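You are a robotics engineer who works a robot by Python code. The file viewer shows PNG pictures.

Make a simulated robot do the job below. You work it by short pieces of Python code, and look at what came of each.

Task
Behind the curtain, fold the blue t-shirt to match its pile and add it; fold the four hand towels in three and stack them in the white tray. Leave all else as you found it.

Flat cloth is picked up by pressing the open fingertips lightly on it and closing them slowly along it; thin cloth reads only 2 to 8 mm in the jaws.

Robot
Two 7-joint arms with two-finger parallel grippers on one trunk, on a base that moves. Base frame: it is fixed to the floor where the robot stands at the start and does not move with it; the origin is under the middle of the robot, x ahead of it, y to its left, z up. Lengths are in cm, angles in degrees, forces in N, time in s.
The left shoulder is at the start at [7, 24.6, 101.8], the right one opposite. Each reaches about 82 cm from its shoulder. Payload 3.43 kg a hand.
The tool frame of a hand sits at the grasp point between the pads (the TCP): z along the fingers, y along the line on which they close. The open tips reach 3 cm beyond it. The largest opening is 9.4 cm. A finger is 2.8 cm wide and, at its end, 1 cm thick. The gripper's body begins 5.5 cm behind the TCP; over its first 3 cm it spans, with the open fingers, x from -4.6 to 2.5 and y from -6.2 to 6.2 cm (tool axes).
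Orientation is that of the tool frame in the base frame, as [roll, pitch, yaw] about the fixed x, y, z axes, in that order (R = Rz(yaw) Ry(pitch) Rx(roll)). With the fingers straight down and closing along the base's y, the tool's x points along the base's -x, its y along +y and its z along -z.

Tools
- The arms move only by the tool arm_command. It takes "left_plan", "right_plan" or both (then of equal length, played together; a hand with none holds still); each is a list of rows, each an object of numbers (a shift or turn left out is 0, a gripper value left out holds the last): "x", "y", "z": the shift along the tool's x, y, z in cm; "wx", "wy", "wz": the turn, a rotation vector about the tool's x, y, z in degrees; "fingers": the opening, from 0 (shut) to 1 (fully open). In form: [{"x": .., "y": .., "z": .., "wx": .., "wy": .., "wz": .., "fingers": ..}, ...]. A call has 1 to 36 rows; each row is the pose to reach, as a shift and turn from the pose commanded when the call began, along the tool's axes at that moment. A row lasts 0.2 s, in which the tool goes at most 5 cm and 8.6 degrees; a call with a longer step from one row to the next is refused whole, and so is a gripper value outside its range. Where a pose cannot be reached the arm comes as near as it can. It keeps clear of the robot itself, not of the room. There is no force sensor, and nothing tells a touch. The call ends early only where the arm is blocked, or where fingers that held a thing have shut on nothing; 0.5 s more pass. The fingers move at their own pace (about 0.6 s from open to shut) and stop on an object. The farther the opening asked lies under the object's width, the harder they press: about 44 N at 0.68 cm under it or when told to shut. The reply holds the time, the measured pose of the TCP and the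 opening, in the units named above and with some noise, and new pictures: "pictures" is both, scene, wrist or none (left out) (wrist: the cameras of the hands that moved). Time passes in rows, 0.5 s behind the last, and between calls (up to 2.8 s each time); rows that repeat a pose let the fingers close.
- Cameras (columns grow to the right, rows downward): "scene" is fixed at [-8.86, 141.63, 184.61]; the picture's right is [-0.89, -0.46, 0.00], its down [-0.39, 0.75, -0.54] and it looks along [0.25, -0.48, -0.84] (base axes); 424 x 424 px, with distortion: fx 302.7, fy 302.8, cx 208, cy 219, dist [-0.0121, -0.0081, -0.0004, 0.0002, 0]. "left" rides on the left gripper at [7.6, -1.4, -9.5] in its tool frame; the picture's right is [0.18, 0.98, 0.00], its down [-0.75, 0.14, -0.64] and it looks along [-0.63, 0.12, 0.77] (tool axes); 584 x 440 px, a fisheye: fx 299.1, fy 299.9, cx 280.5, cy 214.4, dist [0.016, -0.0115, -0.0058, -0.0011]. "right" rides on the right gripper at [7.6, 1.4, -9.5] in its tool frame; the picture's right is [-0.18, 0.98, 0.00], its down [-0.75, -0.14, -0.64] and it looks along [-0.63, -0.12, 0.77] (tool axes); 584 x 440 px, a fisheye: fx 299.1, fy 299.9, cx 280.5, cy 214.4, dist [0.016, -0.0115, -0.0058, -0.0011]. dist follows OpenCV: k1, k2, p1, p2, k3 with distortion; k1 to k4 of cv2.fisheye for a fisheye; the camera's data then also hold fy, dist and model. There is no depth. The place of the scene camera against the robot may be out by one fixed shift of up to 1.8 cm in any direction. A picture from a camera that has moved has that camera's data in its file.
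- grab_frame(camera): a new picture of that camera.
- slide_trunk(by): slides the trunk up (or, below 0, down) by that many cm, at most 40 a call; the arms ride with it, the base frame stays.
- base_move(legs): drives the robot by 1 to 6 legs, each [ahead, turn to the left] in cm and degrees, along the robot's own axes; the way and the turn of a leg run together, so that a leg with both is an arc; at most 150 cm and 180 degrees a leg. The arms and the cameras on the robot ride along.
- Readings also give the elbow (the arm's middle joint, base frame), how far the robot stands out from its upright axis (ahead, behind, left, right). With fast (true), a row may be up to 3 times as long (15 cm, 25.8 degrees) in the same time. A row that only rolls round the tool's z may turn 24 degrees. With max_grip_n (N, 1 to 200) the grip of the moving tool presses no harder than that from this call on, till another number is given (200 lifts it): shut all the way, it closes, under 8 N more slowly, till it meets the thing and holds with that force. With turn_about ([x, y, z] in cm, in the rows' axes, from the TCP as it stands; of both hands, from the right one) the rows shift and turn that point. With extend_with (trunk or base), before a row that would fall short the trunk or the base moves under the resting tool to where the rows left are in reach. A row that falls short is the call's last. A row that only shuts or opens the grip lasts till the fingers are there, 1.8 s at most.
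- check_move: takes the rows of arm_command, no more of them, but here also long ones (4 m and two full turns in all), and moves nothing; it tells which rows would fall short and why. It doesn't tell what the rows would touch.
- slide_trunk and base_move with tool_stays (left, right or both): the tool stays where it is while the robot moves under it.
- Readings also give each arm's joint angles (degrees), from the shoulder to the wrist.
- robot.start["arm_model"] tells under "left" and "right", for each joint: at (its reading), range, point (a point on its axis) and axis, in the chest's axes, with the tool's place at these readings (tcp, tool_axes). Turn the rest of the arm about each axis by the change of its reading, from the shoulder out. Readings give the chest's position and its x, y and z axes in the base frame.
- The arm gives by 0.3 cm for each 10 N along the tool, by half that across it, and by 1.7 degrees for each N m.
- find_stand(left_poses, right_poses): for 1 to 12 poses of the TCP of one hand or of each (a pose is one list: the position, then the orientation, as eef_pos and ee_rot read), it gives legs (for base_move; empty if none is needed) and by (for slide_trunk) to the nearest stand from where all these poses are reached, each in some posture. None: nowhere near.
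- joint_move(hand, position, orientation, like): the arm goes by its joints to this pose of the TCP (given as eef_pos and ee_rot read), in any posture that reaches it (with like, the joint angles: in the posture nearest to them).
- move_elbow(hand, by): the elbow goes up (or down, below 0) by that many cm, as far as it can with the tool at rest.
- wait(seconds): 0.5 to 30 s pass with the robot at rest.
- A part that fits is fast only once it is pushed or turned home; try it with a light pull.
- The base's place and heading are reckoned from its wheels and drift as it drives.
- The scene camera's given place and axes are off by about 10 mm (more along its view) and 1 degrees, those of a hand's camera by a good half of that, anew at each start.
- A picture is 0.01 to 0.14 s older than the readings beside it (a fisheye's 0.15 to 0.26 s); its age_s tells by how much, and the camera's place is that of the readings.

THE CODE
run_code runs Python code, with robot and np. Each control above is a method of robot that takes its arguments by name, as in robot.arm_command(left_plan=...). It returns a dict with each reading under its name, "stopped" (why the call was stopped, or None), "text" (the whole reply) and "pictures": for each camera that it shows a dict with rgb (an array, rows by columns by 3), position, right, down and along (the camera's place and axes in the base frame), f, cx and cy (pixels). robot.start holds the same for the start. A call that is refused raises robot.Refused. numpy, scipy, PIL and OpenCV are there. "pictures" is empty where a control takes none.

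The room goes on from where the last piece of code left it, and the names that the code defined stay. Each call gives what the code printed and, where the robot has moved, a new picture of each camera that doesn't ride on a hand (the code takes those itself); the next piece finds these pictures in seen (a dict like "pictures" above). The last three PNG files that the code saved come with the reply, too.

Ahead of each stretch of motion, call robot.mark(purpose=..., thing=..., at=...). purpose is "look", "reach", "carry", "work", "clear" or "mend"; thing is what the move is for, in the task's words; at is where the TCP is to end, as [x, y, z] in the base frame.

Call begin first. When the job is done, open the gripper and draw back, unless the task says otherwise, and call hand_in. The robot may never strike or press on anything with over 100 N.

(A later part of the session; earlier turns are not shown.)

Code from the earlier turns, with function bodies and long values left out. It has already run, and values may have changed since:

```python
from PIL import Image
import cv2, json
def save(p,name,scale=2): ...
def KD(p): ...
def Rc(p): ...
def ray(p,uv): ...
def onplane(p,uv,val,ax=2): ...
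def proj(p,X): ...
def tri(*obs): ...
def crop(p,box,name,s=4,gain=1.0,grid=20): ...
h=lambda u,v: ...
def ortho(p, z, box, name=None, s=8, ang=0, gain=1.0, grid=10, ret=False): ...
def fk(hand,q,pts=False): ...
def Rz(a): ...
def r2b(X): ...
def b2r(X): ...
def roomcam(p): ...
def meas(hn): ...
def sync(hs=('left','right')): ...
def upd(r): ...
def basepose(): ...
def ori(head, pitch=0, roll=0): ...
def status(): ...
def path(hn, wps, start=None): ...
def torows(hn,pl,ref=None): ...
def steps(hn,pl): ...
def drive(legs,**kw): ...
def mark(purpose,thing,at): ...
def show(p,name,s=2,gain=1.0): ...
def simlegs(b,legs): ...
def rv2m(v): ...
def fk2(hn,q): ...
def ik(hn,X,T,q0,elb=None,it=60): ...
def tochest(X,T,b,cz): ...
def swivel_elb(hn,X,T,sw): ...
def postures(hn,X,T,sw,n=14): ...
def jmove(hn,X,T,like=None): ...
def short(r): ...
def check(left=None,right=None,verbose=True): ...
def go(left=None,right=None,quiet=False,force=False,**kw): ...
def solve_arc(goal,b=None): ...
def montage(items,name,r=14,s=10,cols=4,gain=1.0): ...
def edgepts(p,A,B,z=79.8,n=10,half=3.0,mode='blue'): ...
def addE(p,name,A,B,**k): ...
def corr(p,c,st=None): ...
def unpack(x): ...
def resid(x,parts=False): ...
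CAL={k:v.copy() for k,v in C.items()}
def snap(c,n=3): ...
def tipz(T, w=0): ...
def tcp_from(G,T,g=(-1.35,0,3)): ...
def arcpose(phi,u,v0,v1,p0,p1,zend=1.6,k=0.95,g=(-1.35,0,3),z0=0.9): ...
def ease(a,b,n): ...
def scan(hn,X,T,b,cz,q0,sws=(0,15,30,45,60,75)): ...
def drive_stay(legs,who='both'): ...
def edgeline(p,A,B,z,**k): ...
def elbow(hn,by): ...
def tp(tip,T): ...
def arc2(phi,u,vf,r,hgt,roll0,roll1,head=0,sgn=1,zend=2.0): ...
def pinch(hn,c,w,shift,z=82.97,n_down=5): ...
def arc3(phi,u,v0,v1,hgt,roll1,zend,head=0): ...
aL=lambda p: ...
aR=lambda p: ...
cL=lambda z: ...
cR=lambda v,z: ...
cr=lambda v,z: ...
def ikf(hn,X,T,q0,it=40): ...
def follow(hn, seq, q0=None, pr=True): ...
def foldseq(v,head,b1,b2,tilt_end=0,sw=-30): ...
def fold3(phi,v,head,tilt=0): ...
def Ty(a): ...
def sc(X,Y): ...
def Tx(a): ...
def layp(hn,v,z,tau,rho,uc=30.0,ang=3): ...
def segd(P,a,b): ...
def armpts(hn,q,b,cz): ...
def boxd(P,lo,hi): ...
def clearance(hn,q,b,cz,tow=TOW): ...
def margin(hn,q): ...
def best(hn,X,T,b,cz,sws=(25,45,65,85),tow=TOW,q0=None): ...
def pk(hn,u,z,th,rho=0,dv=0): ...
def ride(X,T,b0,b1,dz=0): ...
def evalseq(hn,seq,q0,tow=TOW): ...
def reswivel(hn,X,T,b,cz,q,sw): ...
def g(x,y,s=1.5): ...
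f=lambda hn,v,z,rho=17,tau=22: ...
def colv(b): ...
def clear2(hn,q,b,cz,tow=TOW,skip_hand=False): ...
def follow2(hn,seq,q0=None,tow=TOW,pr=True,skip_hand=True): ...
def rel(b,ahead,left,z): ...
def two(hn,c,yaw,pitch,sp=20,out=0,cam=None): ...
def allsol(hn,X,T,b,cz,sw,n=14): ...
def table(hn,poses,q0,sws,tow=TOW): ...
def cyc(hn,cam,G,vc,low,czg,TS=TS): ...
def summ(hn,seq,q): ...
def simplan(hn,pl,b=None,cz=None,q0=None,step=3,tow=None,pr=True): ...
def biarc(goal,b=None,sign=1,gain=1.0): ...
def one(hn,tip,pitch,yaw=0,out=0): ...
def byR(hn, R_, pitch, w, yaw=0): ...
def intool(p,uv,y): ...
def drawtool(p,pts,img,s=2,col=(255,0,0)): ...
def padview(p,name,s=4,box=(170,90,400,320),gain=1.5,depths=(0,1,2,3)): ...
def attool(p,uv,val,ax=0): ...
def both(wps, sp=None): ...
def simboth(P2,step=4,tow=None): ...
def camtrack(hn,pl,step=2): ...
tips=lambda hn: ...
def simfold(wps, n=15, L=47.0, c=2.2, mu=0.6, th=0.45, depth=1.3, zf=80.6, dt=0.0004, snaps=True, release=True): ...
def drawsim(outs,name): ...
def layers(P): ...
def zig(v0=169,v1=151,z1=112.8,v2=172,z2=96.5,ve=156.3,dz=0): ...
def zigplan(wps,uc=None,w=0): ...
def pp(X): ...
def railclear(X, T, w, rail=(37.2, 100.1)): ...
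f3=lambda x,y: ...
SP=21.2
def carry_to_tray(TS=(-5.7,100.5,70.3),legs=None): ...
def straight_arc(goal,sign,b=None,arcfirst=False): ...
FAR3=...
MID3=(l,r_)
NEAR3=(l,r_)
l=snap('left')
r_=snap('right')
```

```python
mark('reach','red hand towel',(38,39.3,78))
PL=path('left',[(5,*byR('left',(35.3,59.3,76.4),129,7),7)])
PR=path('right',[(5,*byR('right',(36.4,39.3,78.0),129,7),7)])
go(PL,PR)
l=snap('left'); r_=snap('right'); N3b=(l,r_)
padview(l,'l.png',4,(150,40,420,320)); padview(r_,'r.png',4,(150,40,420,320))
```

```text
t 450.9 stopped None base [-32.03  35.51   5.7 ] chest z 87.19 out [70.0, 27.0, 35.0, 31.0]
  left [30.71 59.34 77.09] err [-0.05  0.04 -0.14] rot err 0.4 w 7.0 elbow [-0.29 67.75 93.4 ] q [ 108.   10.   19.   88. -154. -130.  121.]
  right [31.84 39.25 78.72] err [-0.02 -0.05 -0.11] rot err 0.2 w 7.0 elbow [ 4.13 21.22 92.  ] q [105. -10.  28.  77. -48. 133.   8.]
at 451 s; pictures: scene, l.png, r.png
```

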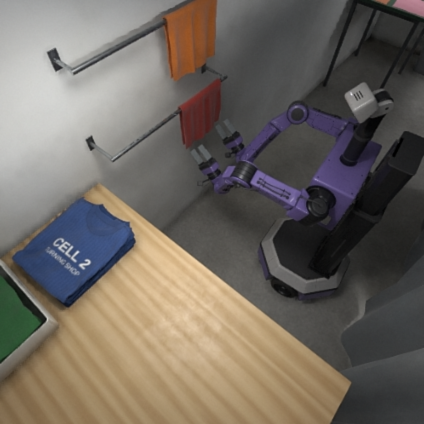

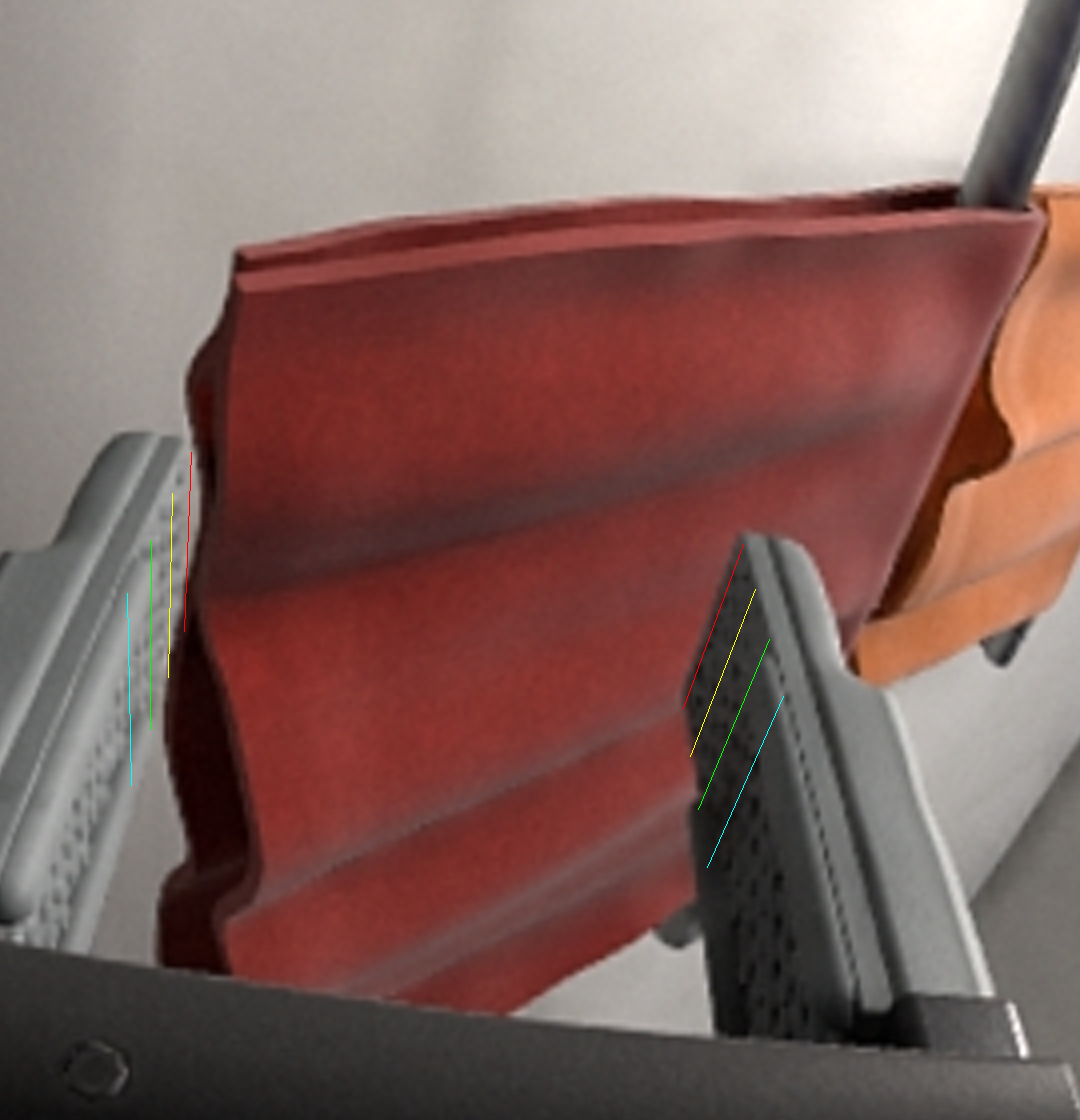

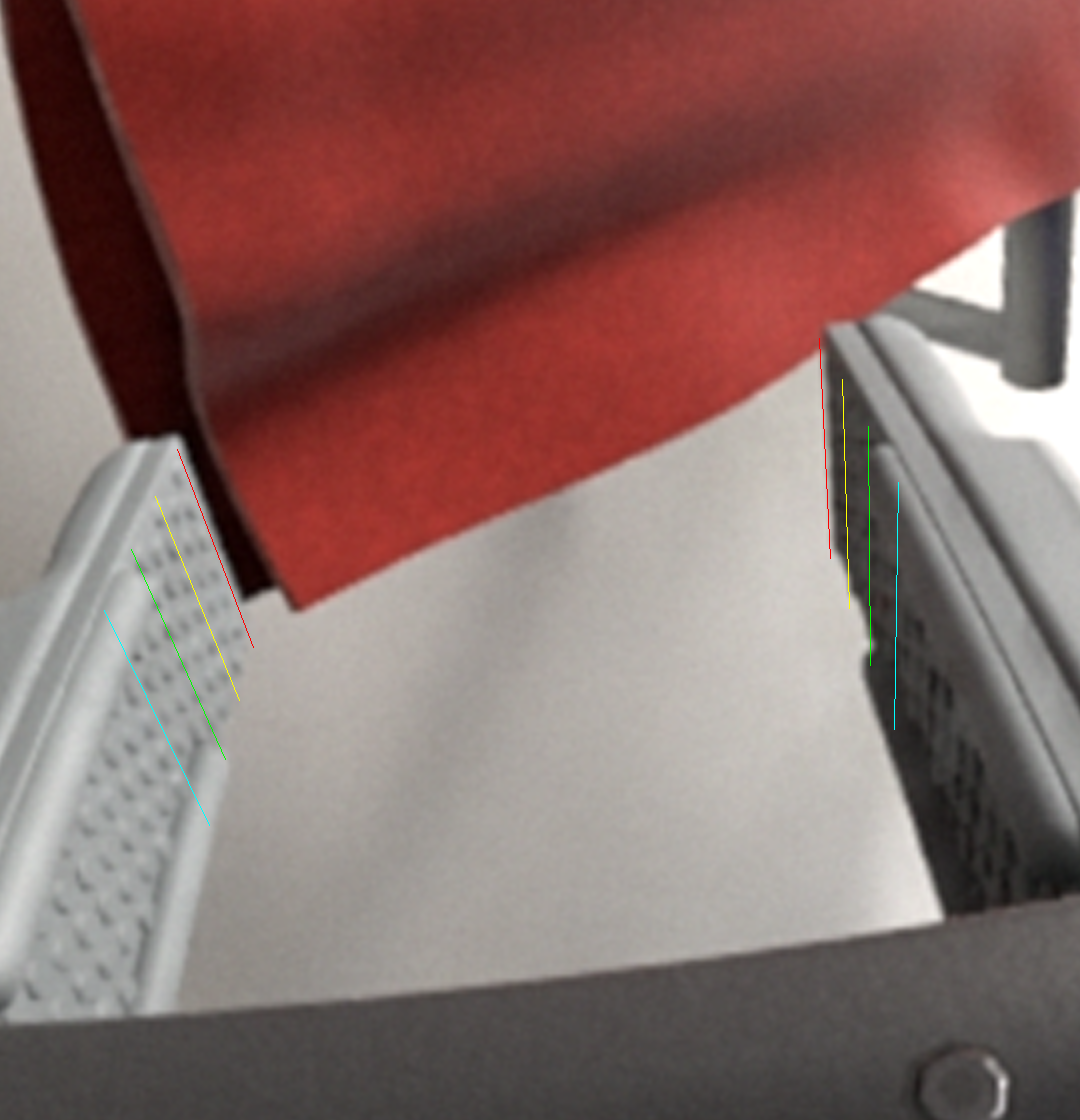

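```python
def pv(x,y,box=(150,40),s=4): return (box[0]+(x+.5)/s-.5, box[1]+(y+.5)/s-.5)
print(tri((N3b[0],pv(238,284)),(NEAR3[0],h(553,189))))
print(tri((N3b[0],pv(236,258)),(NEAR3[0],h(547,181))))
print(tri((N3b[1],pv(297,609)),(NEAR3[1],h(594,260))))
crop(NEAR3[0],(240,70,310,230),'a.png',8,1.8,10); crop(N3b[0],(180,85,250,245),'b.png',8,1.8,10)
```

```text
(array([38.31, 61.44, 78.44]), array([0., 0.]))
(array([39.73, 61.23, 79.16]), array([0.01, 0.01]))
(array([38.08, 36.8 , 79.22]), array([0.02, 0.02]))
at 451 s; pictures: a.png, b.png
```

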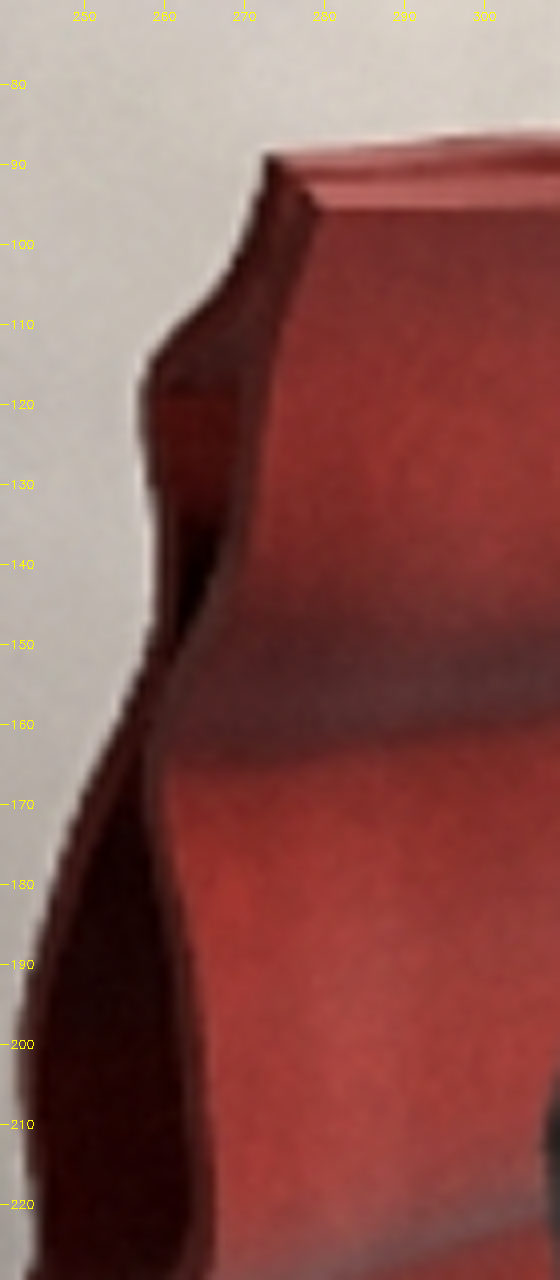

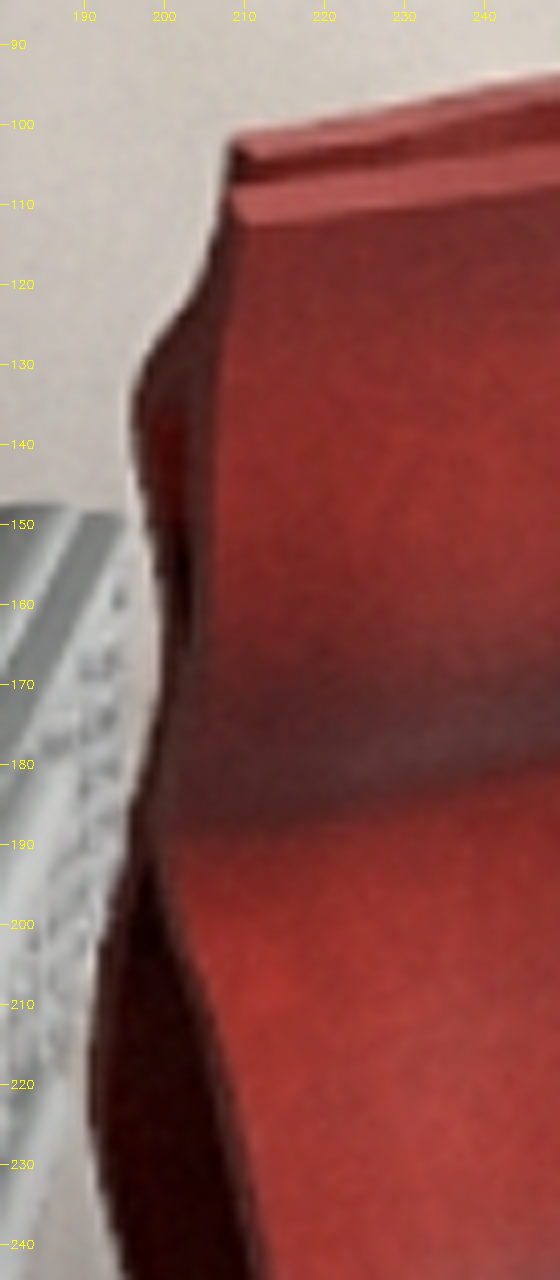

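```python
def sheet(views,pts,name,half=22,s=8,gain=1.8):
    ims=[];org=[]
    for p in views:
        c=proj(p,pts[0])[0]; 
        if not(half<c[0]<584-half and half<c[1]<440-half): ims.append(np.zeros((2*half*s,2*half*s,3),np.uint8)); org.append(None); continue
        x0,y0=int(c[0])-half,int(c[1])-half
        a=cv2.resize(np.clip(p['rgb'][y0:y0+2*half,x0:x0+2*half]*float(gain),0,255).astype(np.uint8),None,fx=s,fy=s,interpolation=cv2.INTER_CUBIC)
        for P,col in zip(pts,((0,255,0),(0,255,255),(255,255,0),(255,0,255))):
            q=proj(p,P)[0]; cv2.circle(a,(int((q[0]-x0+.5)*s),int((q[1]-y0+.5)*s)),3,col,1)
        ims.append(a); org.append((x0,y0))
    rows=[np.hstack(ims[i:i+3]+[np.zeros_like(ims[0])]*(3-len(ims[i:i+3]))) for i in range(0,len(ims),3)]
    Image.fromarray(np.vstack(rows)).save(name); return org
VL=[FAR3[0],MID3[0],NEAR3[0],N3b[0],FAR3[1],MID3[1]]
print([np.round(p['position'],1) for p in VL])
oL=sheet(VL,[(37.25,61.8,77.45),(38.31,61.44,78.44),(39.73,61.23,79.16)],'a.png')
VR=[FAR3[1],MID3[1],NEAR3[1],N3b[1],FAR3[0],MID3[0]]
oR=sheet(VR,[(37.9,36.9,78.7),(38.08,36.8,79.22),(39.7,36.5,77.6)],'b.png')
print([np.round(p['position'],1) for p in VR]); print(oL,oR)
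```

```text
[array([ 12.1,  63. , 118.6]), array([12.1, 63. , 81.7]), array([21.9, 67.8, 66. ]), array([23.8, 68.3, 70.3]), array([ 16.1,  40.6, 120. ]), array([16.1, 40.6, 83.1])]
[array([ 16.1,  40.6, 120. ]), array([16.1, 40.6, 83.1]), array([21.8, 45.6, 68.5]), array([24.6, 46. , 74.3]), array([ 12.1,  63. , 118.6]), array([12.1, 63. , 81.7])]
[(37, 1), (304, 35), (251, 72), (180, 91), None, None] [(42, 98), (312, 53), (269, 109), (195, 174), (49, 155), (252, 253)]
at 451 s; pictures: a.png, b.png
```

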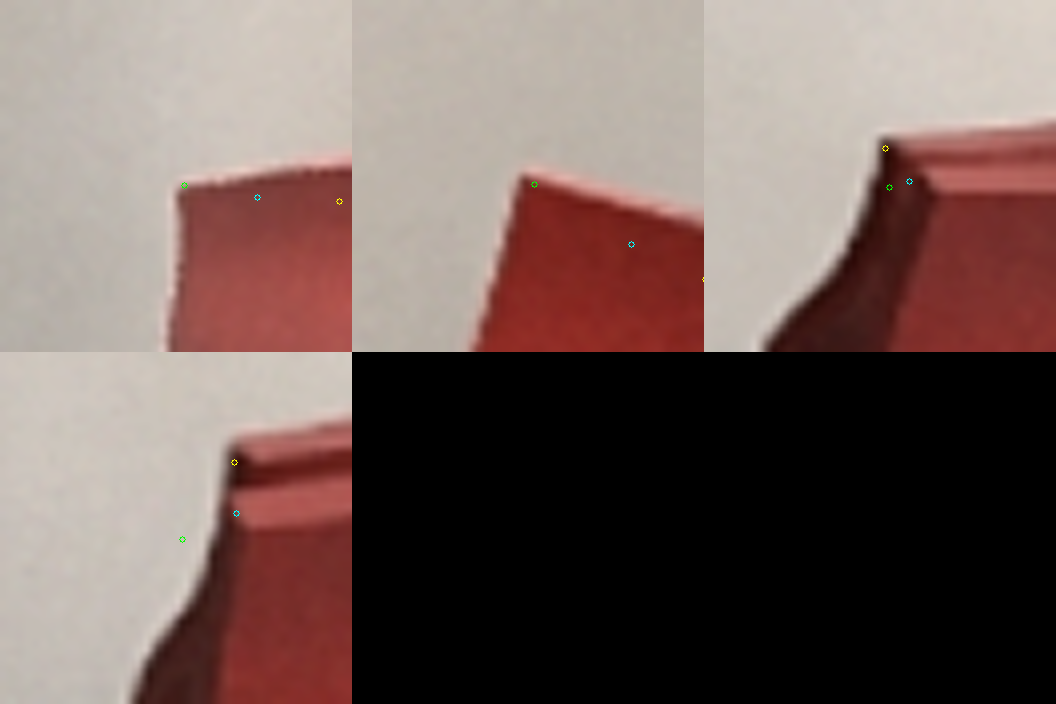

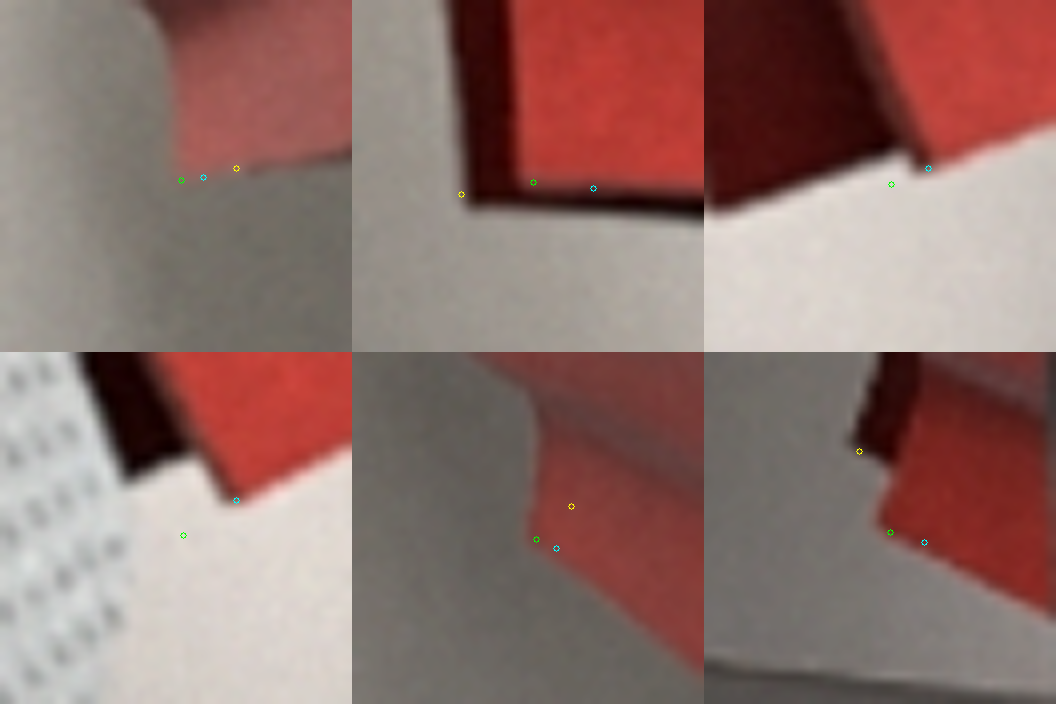

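```python
l=snap('left'); r_=snap('right'); N3c=(l,r_)
print(l['t'],l.get('age_s'),N3b[0]['t'],l['position'],N3b[0]['position'])
o=sheet([N3b[0],l],[(37.25,61.8,77.45),(38.31,61.44,78.44),(39.73,61.23,79.16)],'a.png')
o=sheet([N3b[1],r_],[(37.9,36.9,78.7),(38.08,36.8,79.22),(39.7,36.5,77.6)],'b.png')
print(CAL)
```

```text
450.9 0.211 450.9 [23.77 68.27 70.34] [23.77 68.27 70.34]
{'left': array([ 0.72, -0.64, -0.87, -0.35,  0.6 , -0.56]), 'right': array([-0.11,  0.11,  1.48, -0.38,  0.78,  0.19]), 'scene': array([-0.21, -0.53,  2.69, -0.45,  0.15,  0.21])}
at 451 s; pictures: a.png, b.png
```

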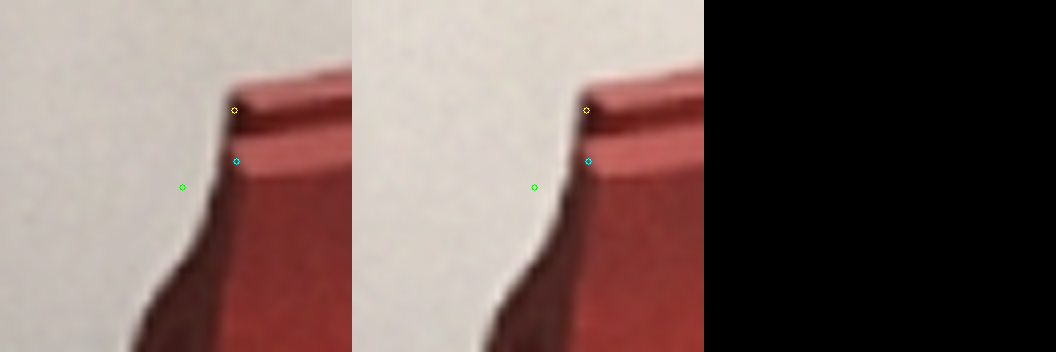

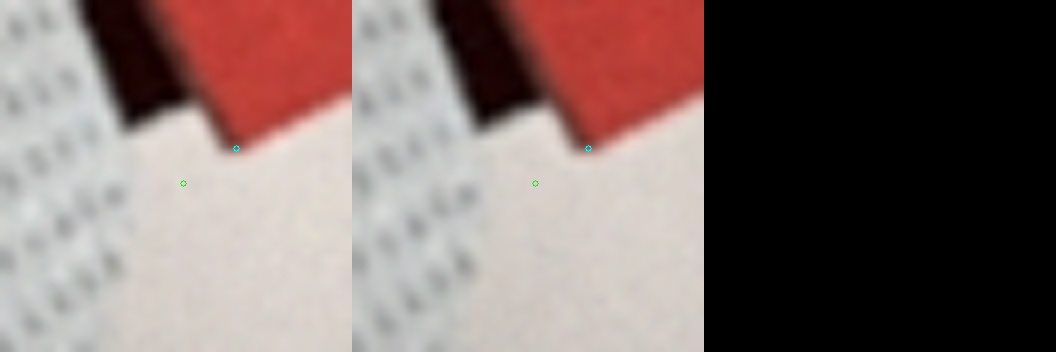

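```python
OL=[(FAR3[0],(58.8,24.1)),(MID3[0],(324.8,56.3)),(NEAR3[0],(279.3,95.8)),(N3b[0],(210.3,112.6))]
OR=[(FAR3[1],(63.8,120.6)),(MID3[1],(332.1,75.7)),(NEAR3[1],(297.1,130.3)),(N3b[1],(224.6,192.8))]
for O in(OL,OR):
    print(tri(*O)); print(' no far',tri(*O[1:])); print(' mid+near',tri(O[1],O[2]),'mid+n3b',tri(O[1],O[3]), 'near',tri(O[2],O[3]))
print('back right',tri((MID3[1],(312+(468-352)/8-.44,53+208/8-.44)),(NEAR3[1],h(540,269))))
for u in(38.5,39,39.5,40): print(u,onplane(NEAR3[1],h(540,269),u,0),onplane(N3b[1],(224.6,192.8),u-1.8,0))
```

```text
(array([36.9 , 61.88, 77.59]), array([0.16, 0.23, 0.04, 0.18]))
 no far (array([36.62, 61.99, 77.48]), array([0.12, 0.04, 0.16]))
 mid+near (array([36.63, 61.93, 77.42]), array([0.04, 0.04])) mid+n3b (array([36.57, 62.01, 77.49]), array([0.14, 0.14])) near (array([37.51, 61.66, 78.1 ]), array([0.03, 0.03]))
(array([37.6 , 36.97, 78.89]), array([0.13, 0.28, 0.05, 0.2 ]))
 no far (array([37.32, 37.12, 78.81]), array([0.19, 0.04, 0.2 ]))
 mid+near (array([37.29, 37.07, 78.71]), array([0.09, 0.09])) mid+n3b (array([37.23, 37.14, 78.82]), array([0.19, 0.19])) near (array([38.04, 36.76, 79.22]), array([0.01, 0.01]))
back right (array([39.48, 36.5 , 77.76]), array([0.12, 0.12]))
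38.5 [[38.5  37.12 77.27]] [[36.7  37.68 78.73]]
39 [[39.   36.87 77.54]] [[37.2  37.34 78.91]]
39.5 [[39.5  36.61 77.8 ]] [[37.7 37.  79.1]]
40 [[40.   36.36 78.07]] [[38.2  36.65 79.28]]
at 451 s; pictures: none, as the robot has not moved
```

```python
PR=path('right',[(2,*byR('right',(37.6,39.3,78.3),129,7),7),(4,*byR('right',(40.2,39.3,78.45),129,7),7)])
go(None,PR)
l=snap('left'); r_=snap('right')
padview(r_,'r.png',4,(150,40,420,320)); crop(l,(160,200,300,320),'l.png',6,1.8)
```

```text
t 452.5 stopped None base [-32.03  35.51   5.7 ] chest z 87.19 out [73.0, 27.0, 35.0, 31.0]
  left [30.72 59.33 77.08] err [-0.05  0.03 -0.15] rot err 0.4 w 7.0 elbow [-0.29 67.75 93.4 ] q [ 108.   10.   19.   88. -154. -130.  120.]
  right [35.61 39.28 79.12] err [-0.06 -0.02 -0.16] rot err 0.2 w 7.0 elbow [ 4.73 20.44 89.8 ] q [100.  -9.  30.  66. -45. 121.  14.]
at 452 s; pictures: scene, r.png, l.png
```

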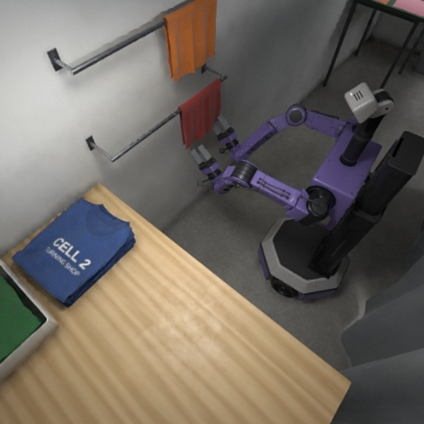

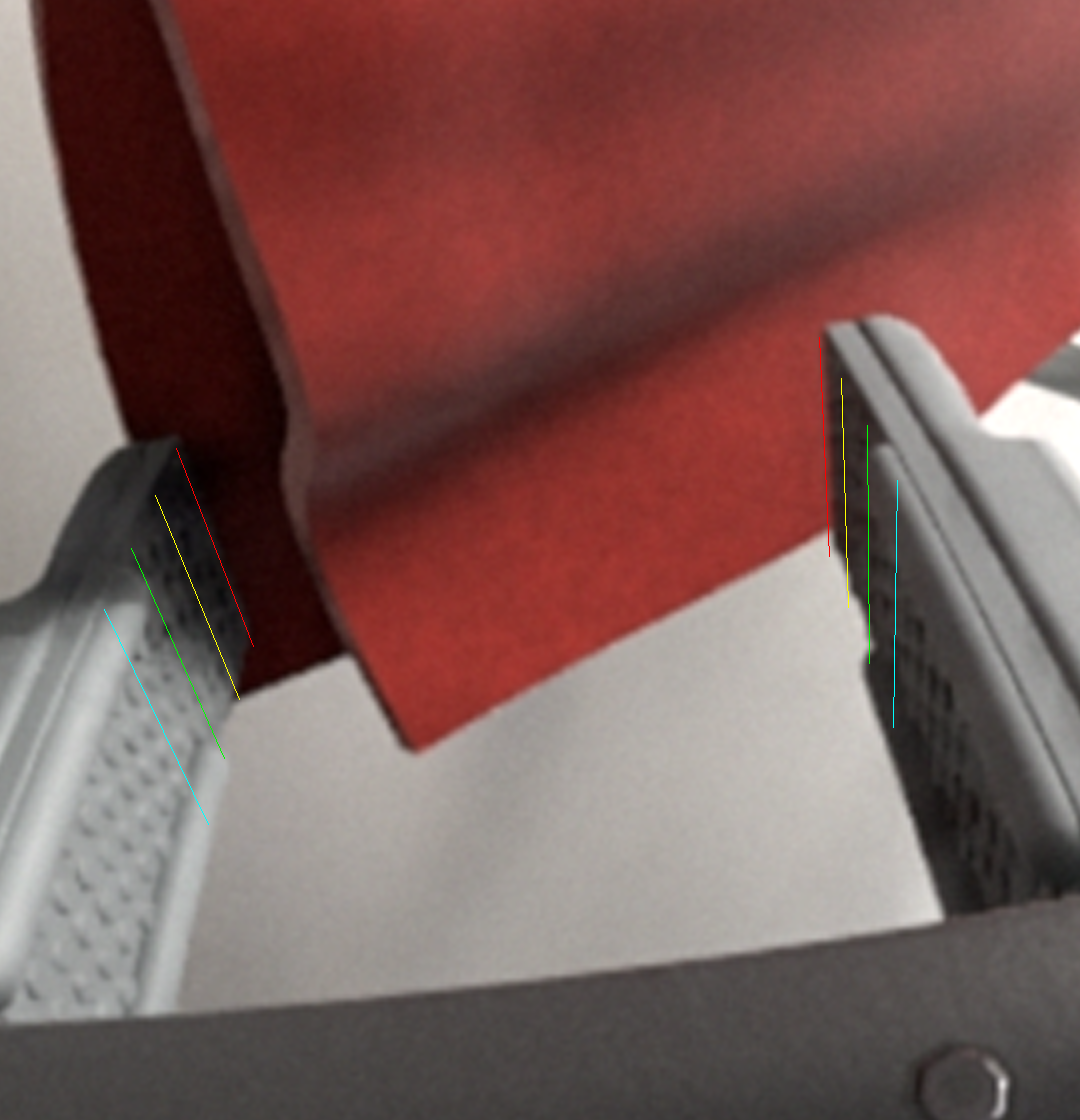

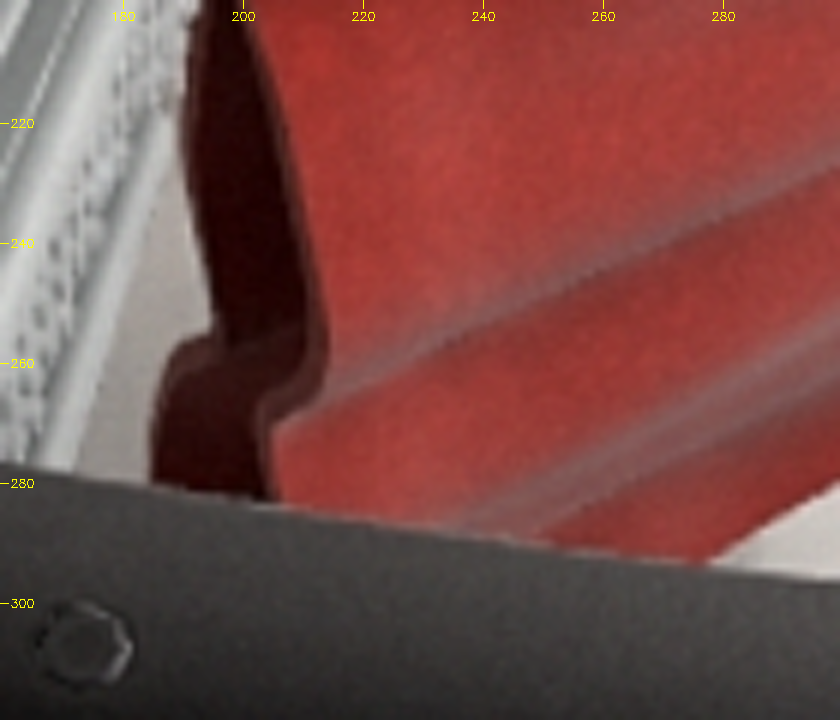

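```python
N3d=(l,r_)
print(tri((N3b[1],(224.6,192.8)),(r_,pv(417,752))),tri((NEAR3[1],(297.1,130.3)),(r_,pv(417,752))))
for px in[(417,752),(340,625),(310,530),(315,440),(295,340)]: print(onplane(r_,pv(*px),78.95,2))
```

```text
(array([38.34, 36.54, 79.25]), array([0.08, 0.08])) (array([37.87, 36.9 , 79.03]), array([0.08, 0.08]))
[[37.86 36.98 78.95]]
[[38.83 38.38 78.95]]
[[38.77 39.7  78.95]]
[[37.94 41.06 78.95]]
[[37.72 42.17 78.95]]
at 452 s; pictures: none, as the robot has not moved
```

```python
Rg=(40.1,39.3,80.75)
PR=path('right',[(3,*byR('right',Rg,129,6.6),6.6),(3,*byR('right',Rg,129,3.0),3.0),(3,*byR('right',Rg,129,0.3),0),(2,None,None,0),(4,*one('right',(35.6,39.3,80.0),127),0)])
go(None,PR)
l=snap('left'); r_=snap('right')
padview(r_,'r.png',4,(150,40,420,320)); padview(l,'l.png',4,(150,40,420,320))
```

```text
t 456.0 stopped None base [-32.03  35.51   5.7 ] chest z 87.19 out [70.0, 27.0, 35.0, 31.0]
  left [30.71 59.33 77.07] err [-0.06  0.03 -0.16] rot err 0.4 w 7.0 elbow [-0.29 67.75 93.3 ] q [ 108.   10.   19.   88. -154. -130.  121.]
  right [33.17 39.24 78.05] err [-0.03 -0.06 -0.14] rot err 0.2 w 0.69 elbow [ 4.44 20.78 91.2 ] q [103.  -9.  29.  74. -45. 127.  11.]
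at 456 s; pictures: scene, r.png, l.png
```

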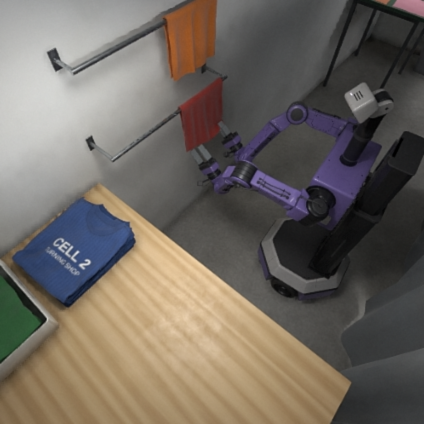

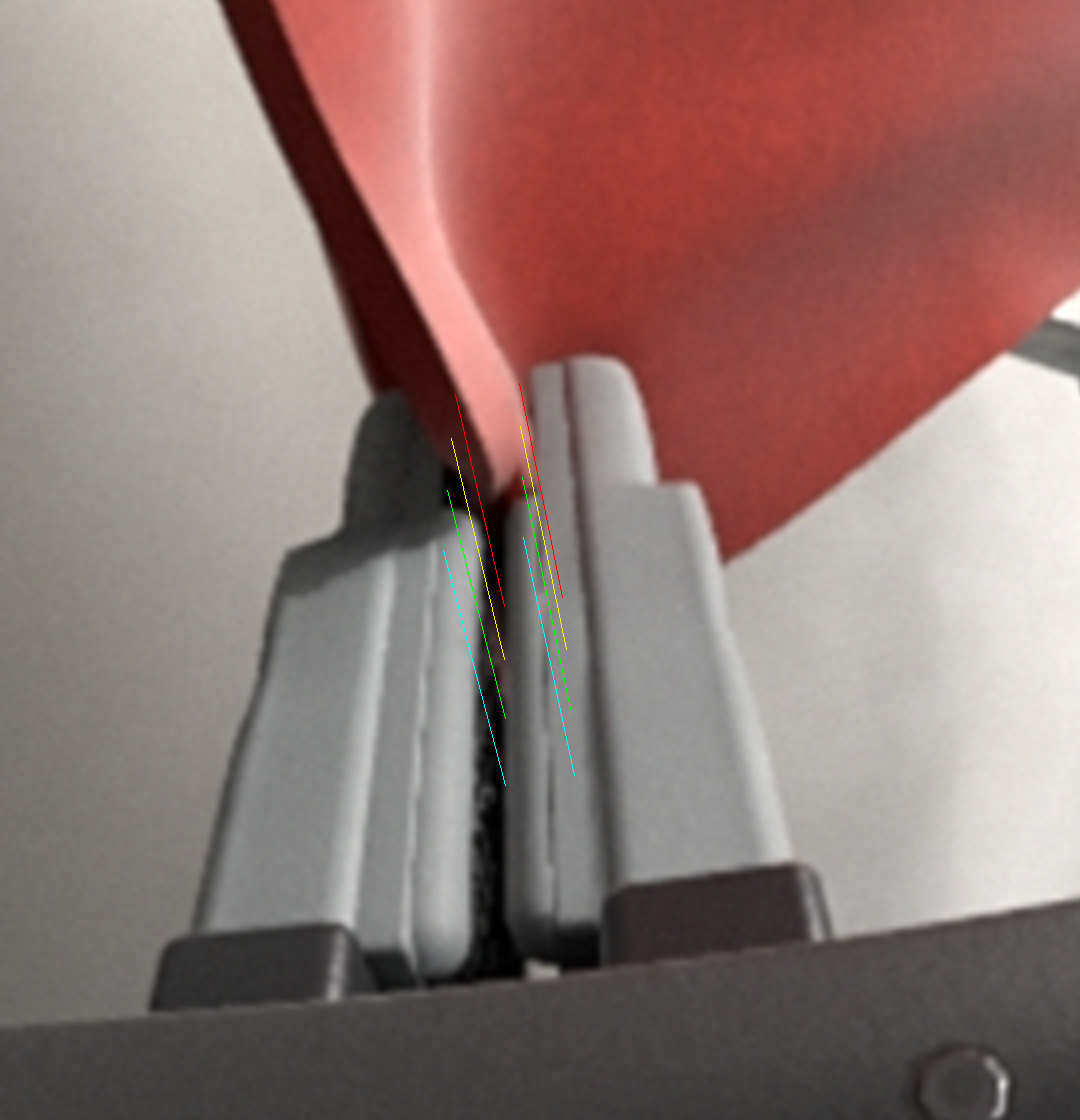

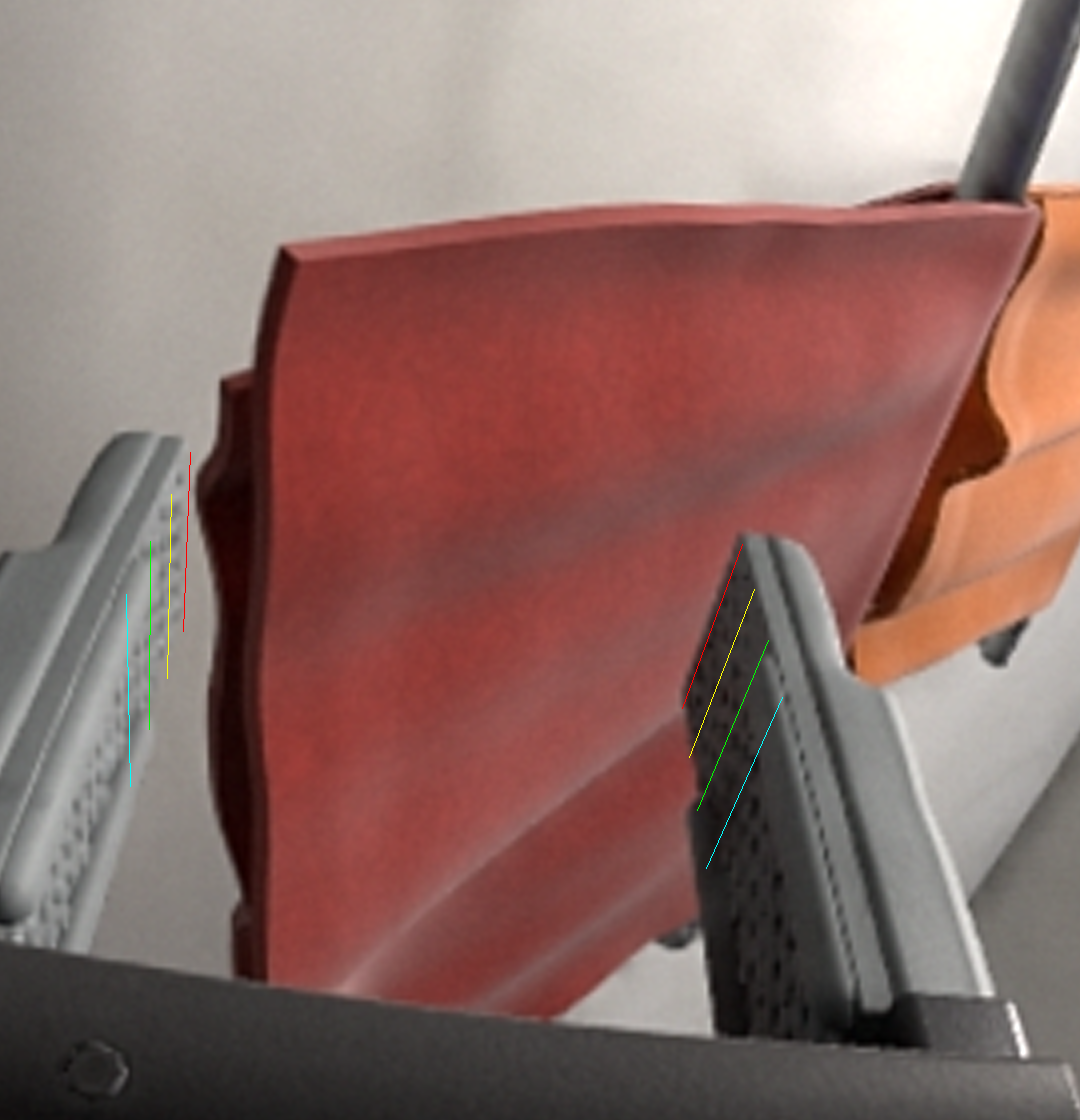

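```python
N3e=(l,r_)
show(r_,'r.png',2,1.5); show(l,'l.png',2,1.5)
sc=snap('scene',4); crop(sc,(170,70,260,180),'s.png',9,1.3)
```

```text
at 458 s; pictures: r.png, l.png, s.png
```

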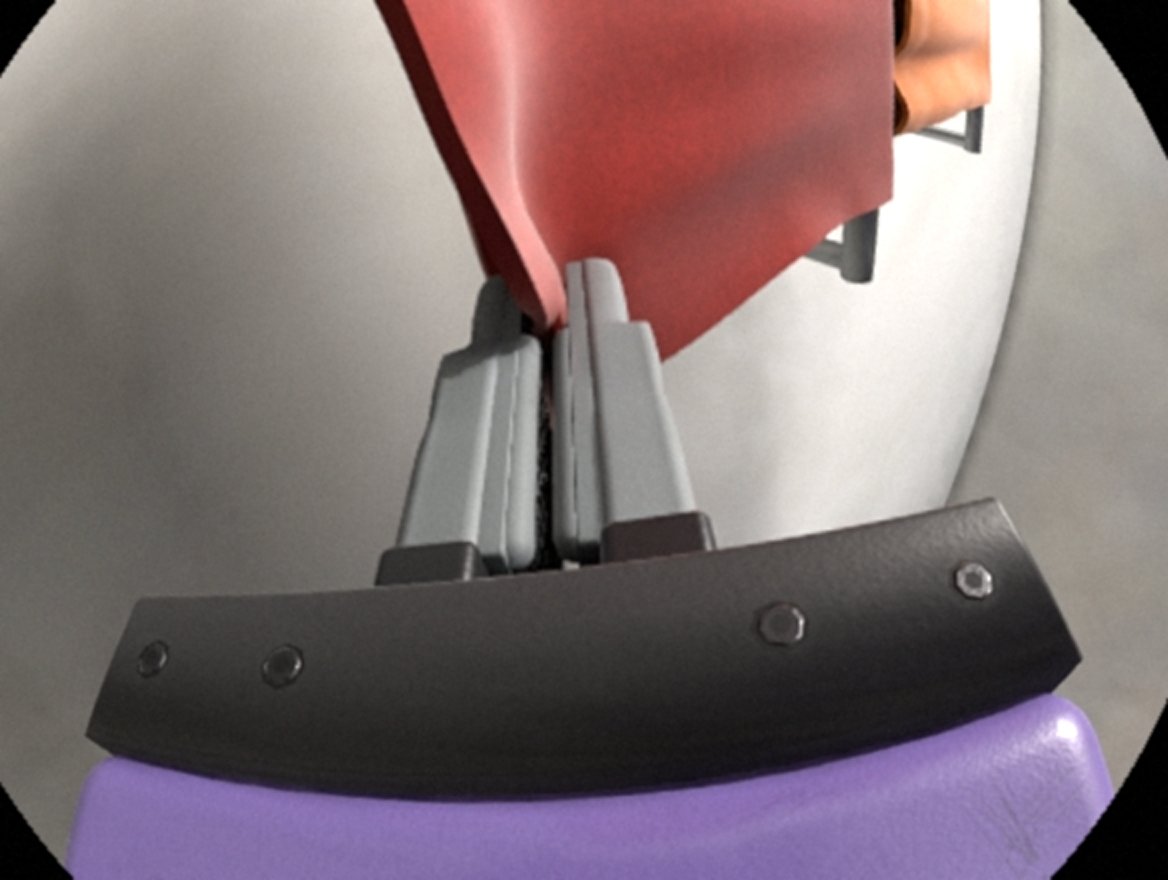

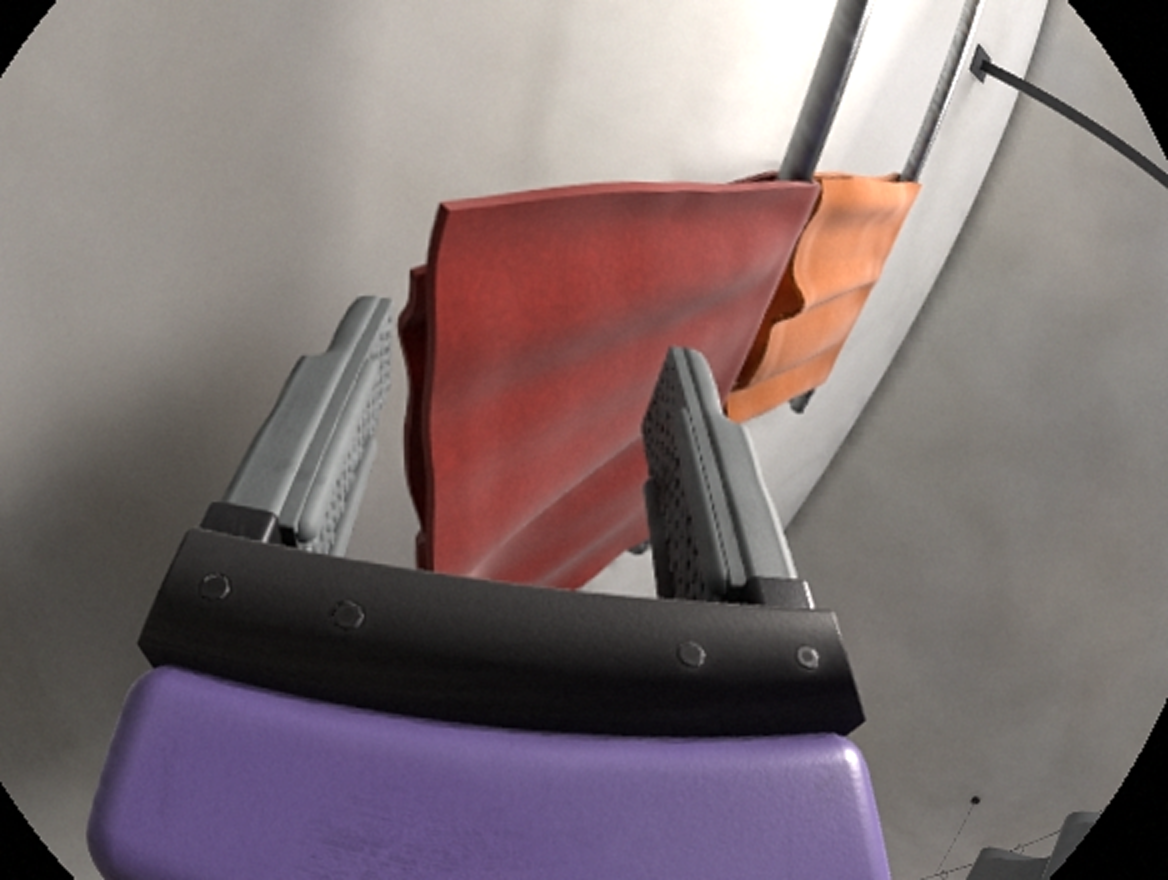

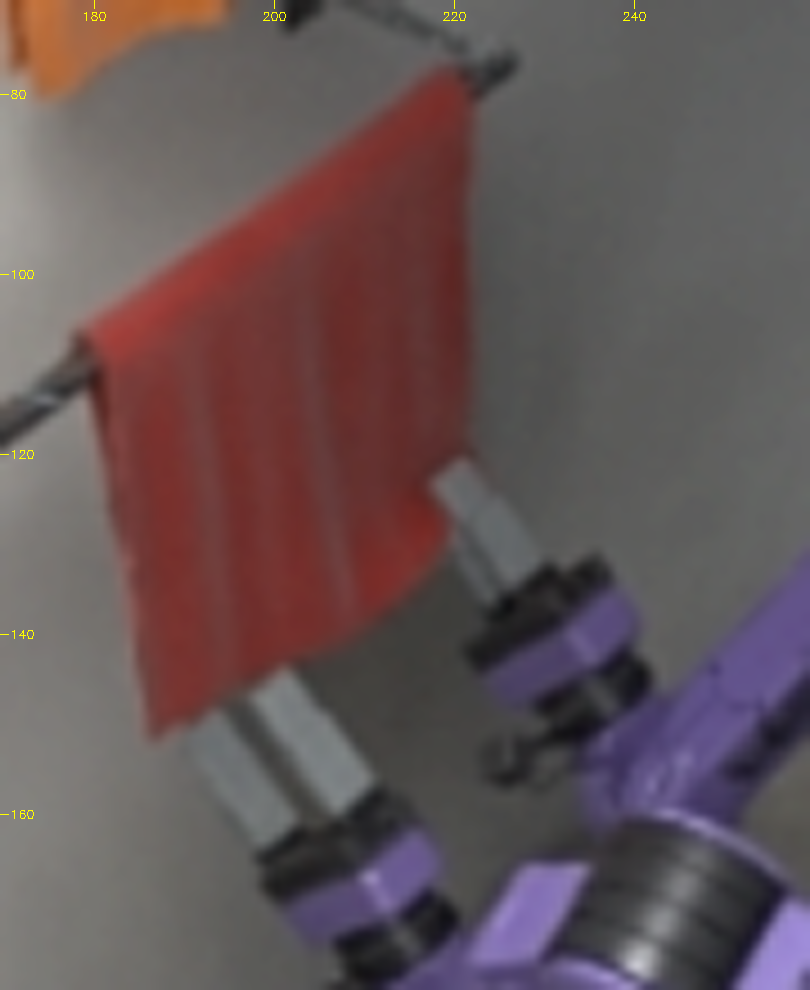

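```python
print(tri((l,h(446,209)),(sc,(186.3,152.2))))
for z in(77.3,77.6,77.9): print(z,[onplane(l,h(*p),z,2)[0].round(1).tolist() for p in[(446,209),(436,260),(435,330),(433,400),(433,480),(434,560)]])
for z in(78,78.5,79): print('back',z,[onplane(l,h(*p),z,2)[0].round(1).tolist() for p in[(412,270),(411,300),(402,322),(408,360),(408,440)]])
# scene view of the same corner before (for the scene's bias)
print(proj(sc,(36.9,61.88,77.7)))
```

```text
(array([35.47, 62.7 , 77.72]), array([0.29, 0.29]))
77.3 [[35.0, 63.2, 77.3], [35.2, 61.8, 77.3], [35.0, 59.9, 77.3], [34.8, 57.7, 77.3], [34.5, 54.8, 77.3], [34.1, 51.1, 77.3]]
77.6 [[35.5, 63.0, 77.6], [35.7, 61.5, 77.6], [35.4, 59.5, 77.6], [35.2, 57.3, 77.6], [34.9, 54.2, 77.6], [34.5, 50.3, 77.6]]
77.9 [[36.0, 62.8, 77.9], [36.2, 61.2, 77.9], [35.9, 59.2, 77.9], [35.7, 56.8, 77.9], [35.4, 53.6, 77.9], [35.0, 49.6, 77.9]]
back 78 [[37.7, 60.2, 78.0], [37.6, 59.2, 78.0], [38.1, 58.2, 78.0], [37.6, 57.1, 78.0], [37.3, 53.8, 78.0]]
back 78.5 [[38.6, 59.7, 78.5], [38.5, 58.7, 78.5], [39.0, 57.5, 78.5], [38.5, 56.3, 78.5], [38.2, 52.8, 78.5]]
back 79 [[39.5, 59.2, 79.0], [39.4, 58.1, 79.0], [40.0, 56.9, 79.0], [39.4, 55.6, 79.0], [39.1, 51.9, 79.0]]
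[[184.72 150.09]]
at 458 s; pictures: none, as the robot has not moved
```

```python
mark('reach','red hand towel',(35.5,60.4,77.5))
PL=path('left',[(3,*byR('left',(37.4,60.4,77.0),129,7),7),(3,*byR('left',(37.5,60.4,79.2),129,6.6),6.6)])
go(PL,None)
l=snap('left'); padview(l,'l.png',4,(150,40,420,320))
```

```text
t 459.6 stopped None base [-32.03  35.51   5.7 ] chest z 87.17 out [73.0, 27.0, 31.0, 31.0]
  left [33.03 60.41 79.77] err [-0.06  0.01 -0.11] rot err 0.4 w 6.7 elbow [-0.23 63.55 95.7 ] q [ 113.    1.    8.   85. -144. -125.  128.]
  right [33.15 39.25 78.05] err [-0.05 -0.05 -0.14] rot err 0.2 w 0.69 elbow [ 4.44 20.78 91.2 ] q [103.  -9.  29.  74. -45. 127.  11.]
at 460 s; pictures: scene, l.png
```

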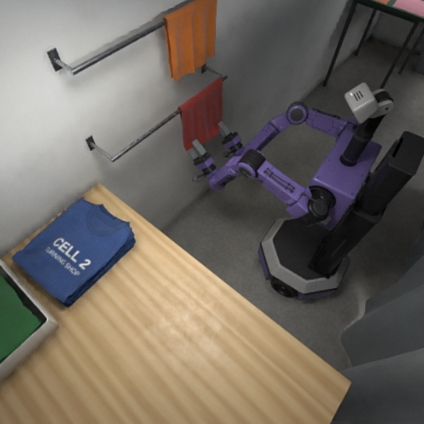

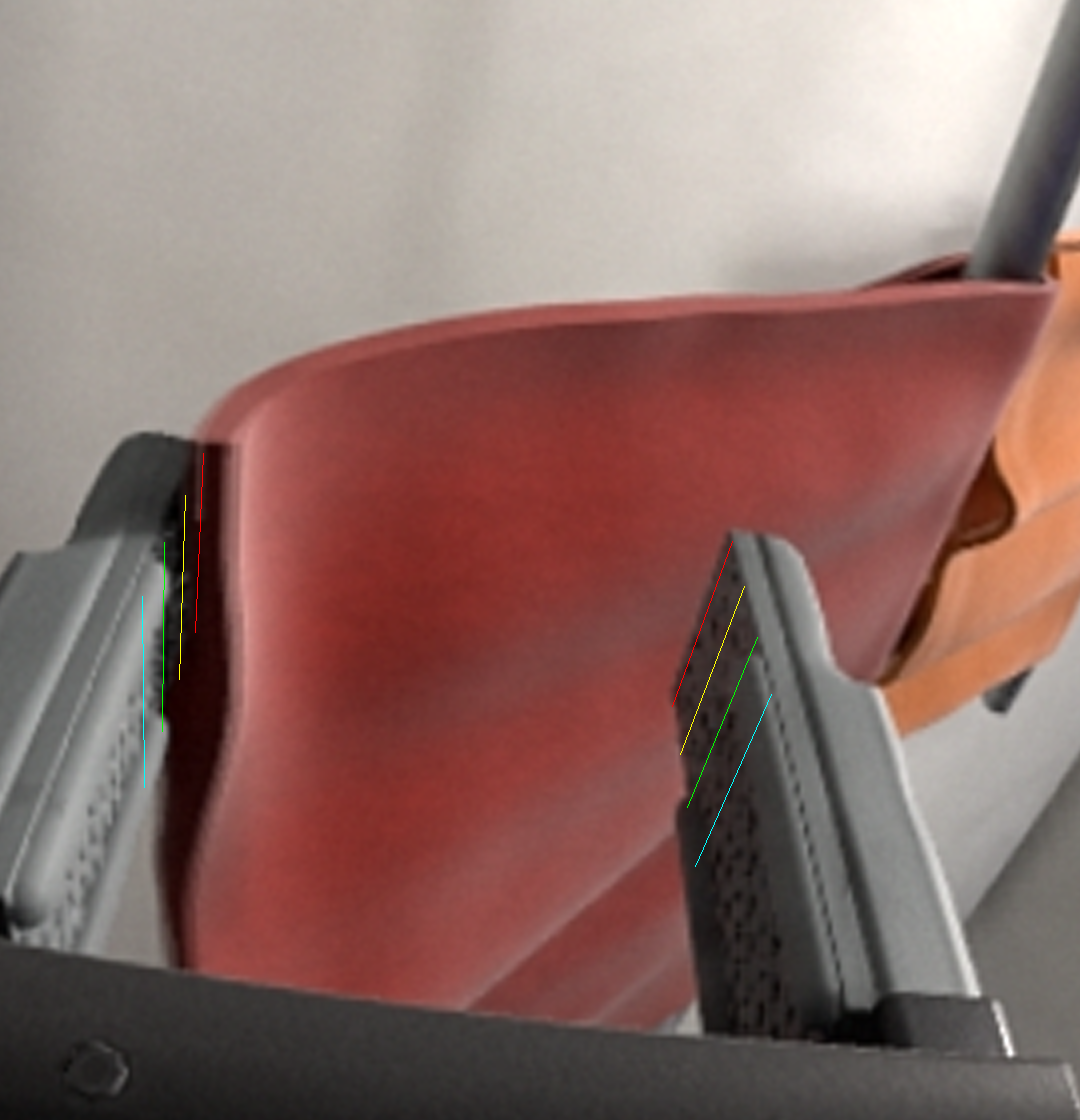

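```python
for x in(1.5,2,2.5,3): print(x,attool(l,pv(237,445),x,0).round(2))
for px in[(238,520),(240,620),(242,700),(215,800),(195,880)]:
    print(px,[attool(l,pv(*px),y,1)[0].round(1).tolist() for y in(-3.0,-2.7,-2.4)])
crop(l,(160,100,260,260),'a.png',7,2.6)
```

```text
1.5 [[ 1.5  -2.96  3.15]]
2 [[ 2.   -2.82  2.28]]
2.5 [[ 2.5  -2.68  1.4 ]]
3 [[ 3.   -2.54  0.53]]
(238, 520) [[-0.1, -3.0, 3.9], [1.2, -2.7, 2.0], [2.4, -2.4, 0.1]]
(240, 620) [[-2.5, -3.0, 4.8], [-0.9, -2.7, 2.7], [0.8, -2.4, 0.7]]
(242, 700) [[-4.8, -3.0, 5.6], [-2.9, -2.7, 3.4], [-0.9, -2.4, 1.2]]
(215, 800) [[-4.7, -3.0, 3.1], [-2.8, -2.7, 1.3], [-0.9, -2.4, -0.5]]
(195, 880) [[-4.7, -3.0, 1.5], [-2.8, -2.7, -0.1], [-0.8, -2.4, -1.7]]
at 460 s; pictures: a.png
```

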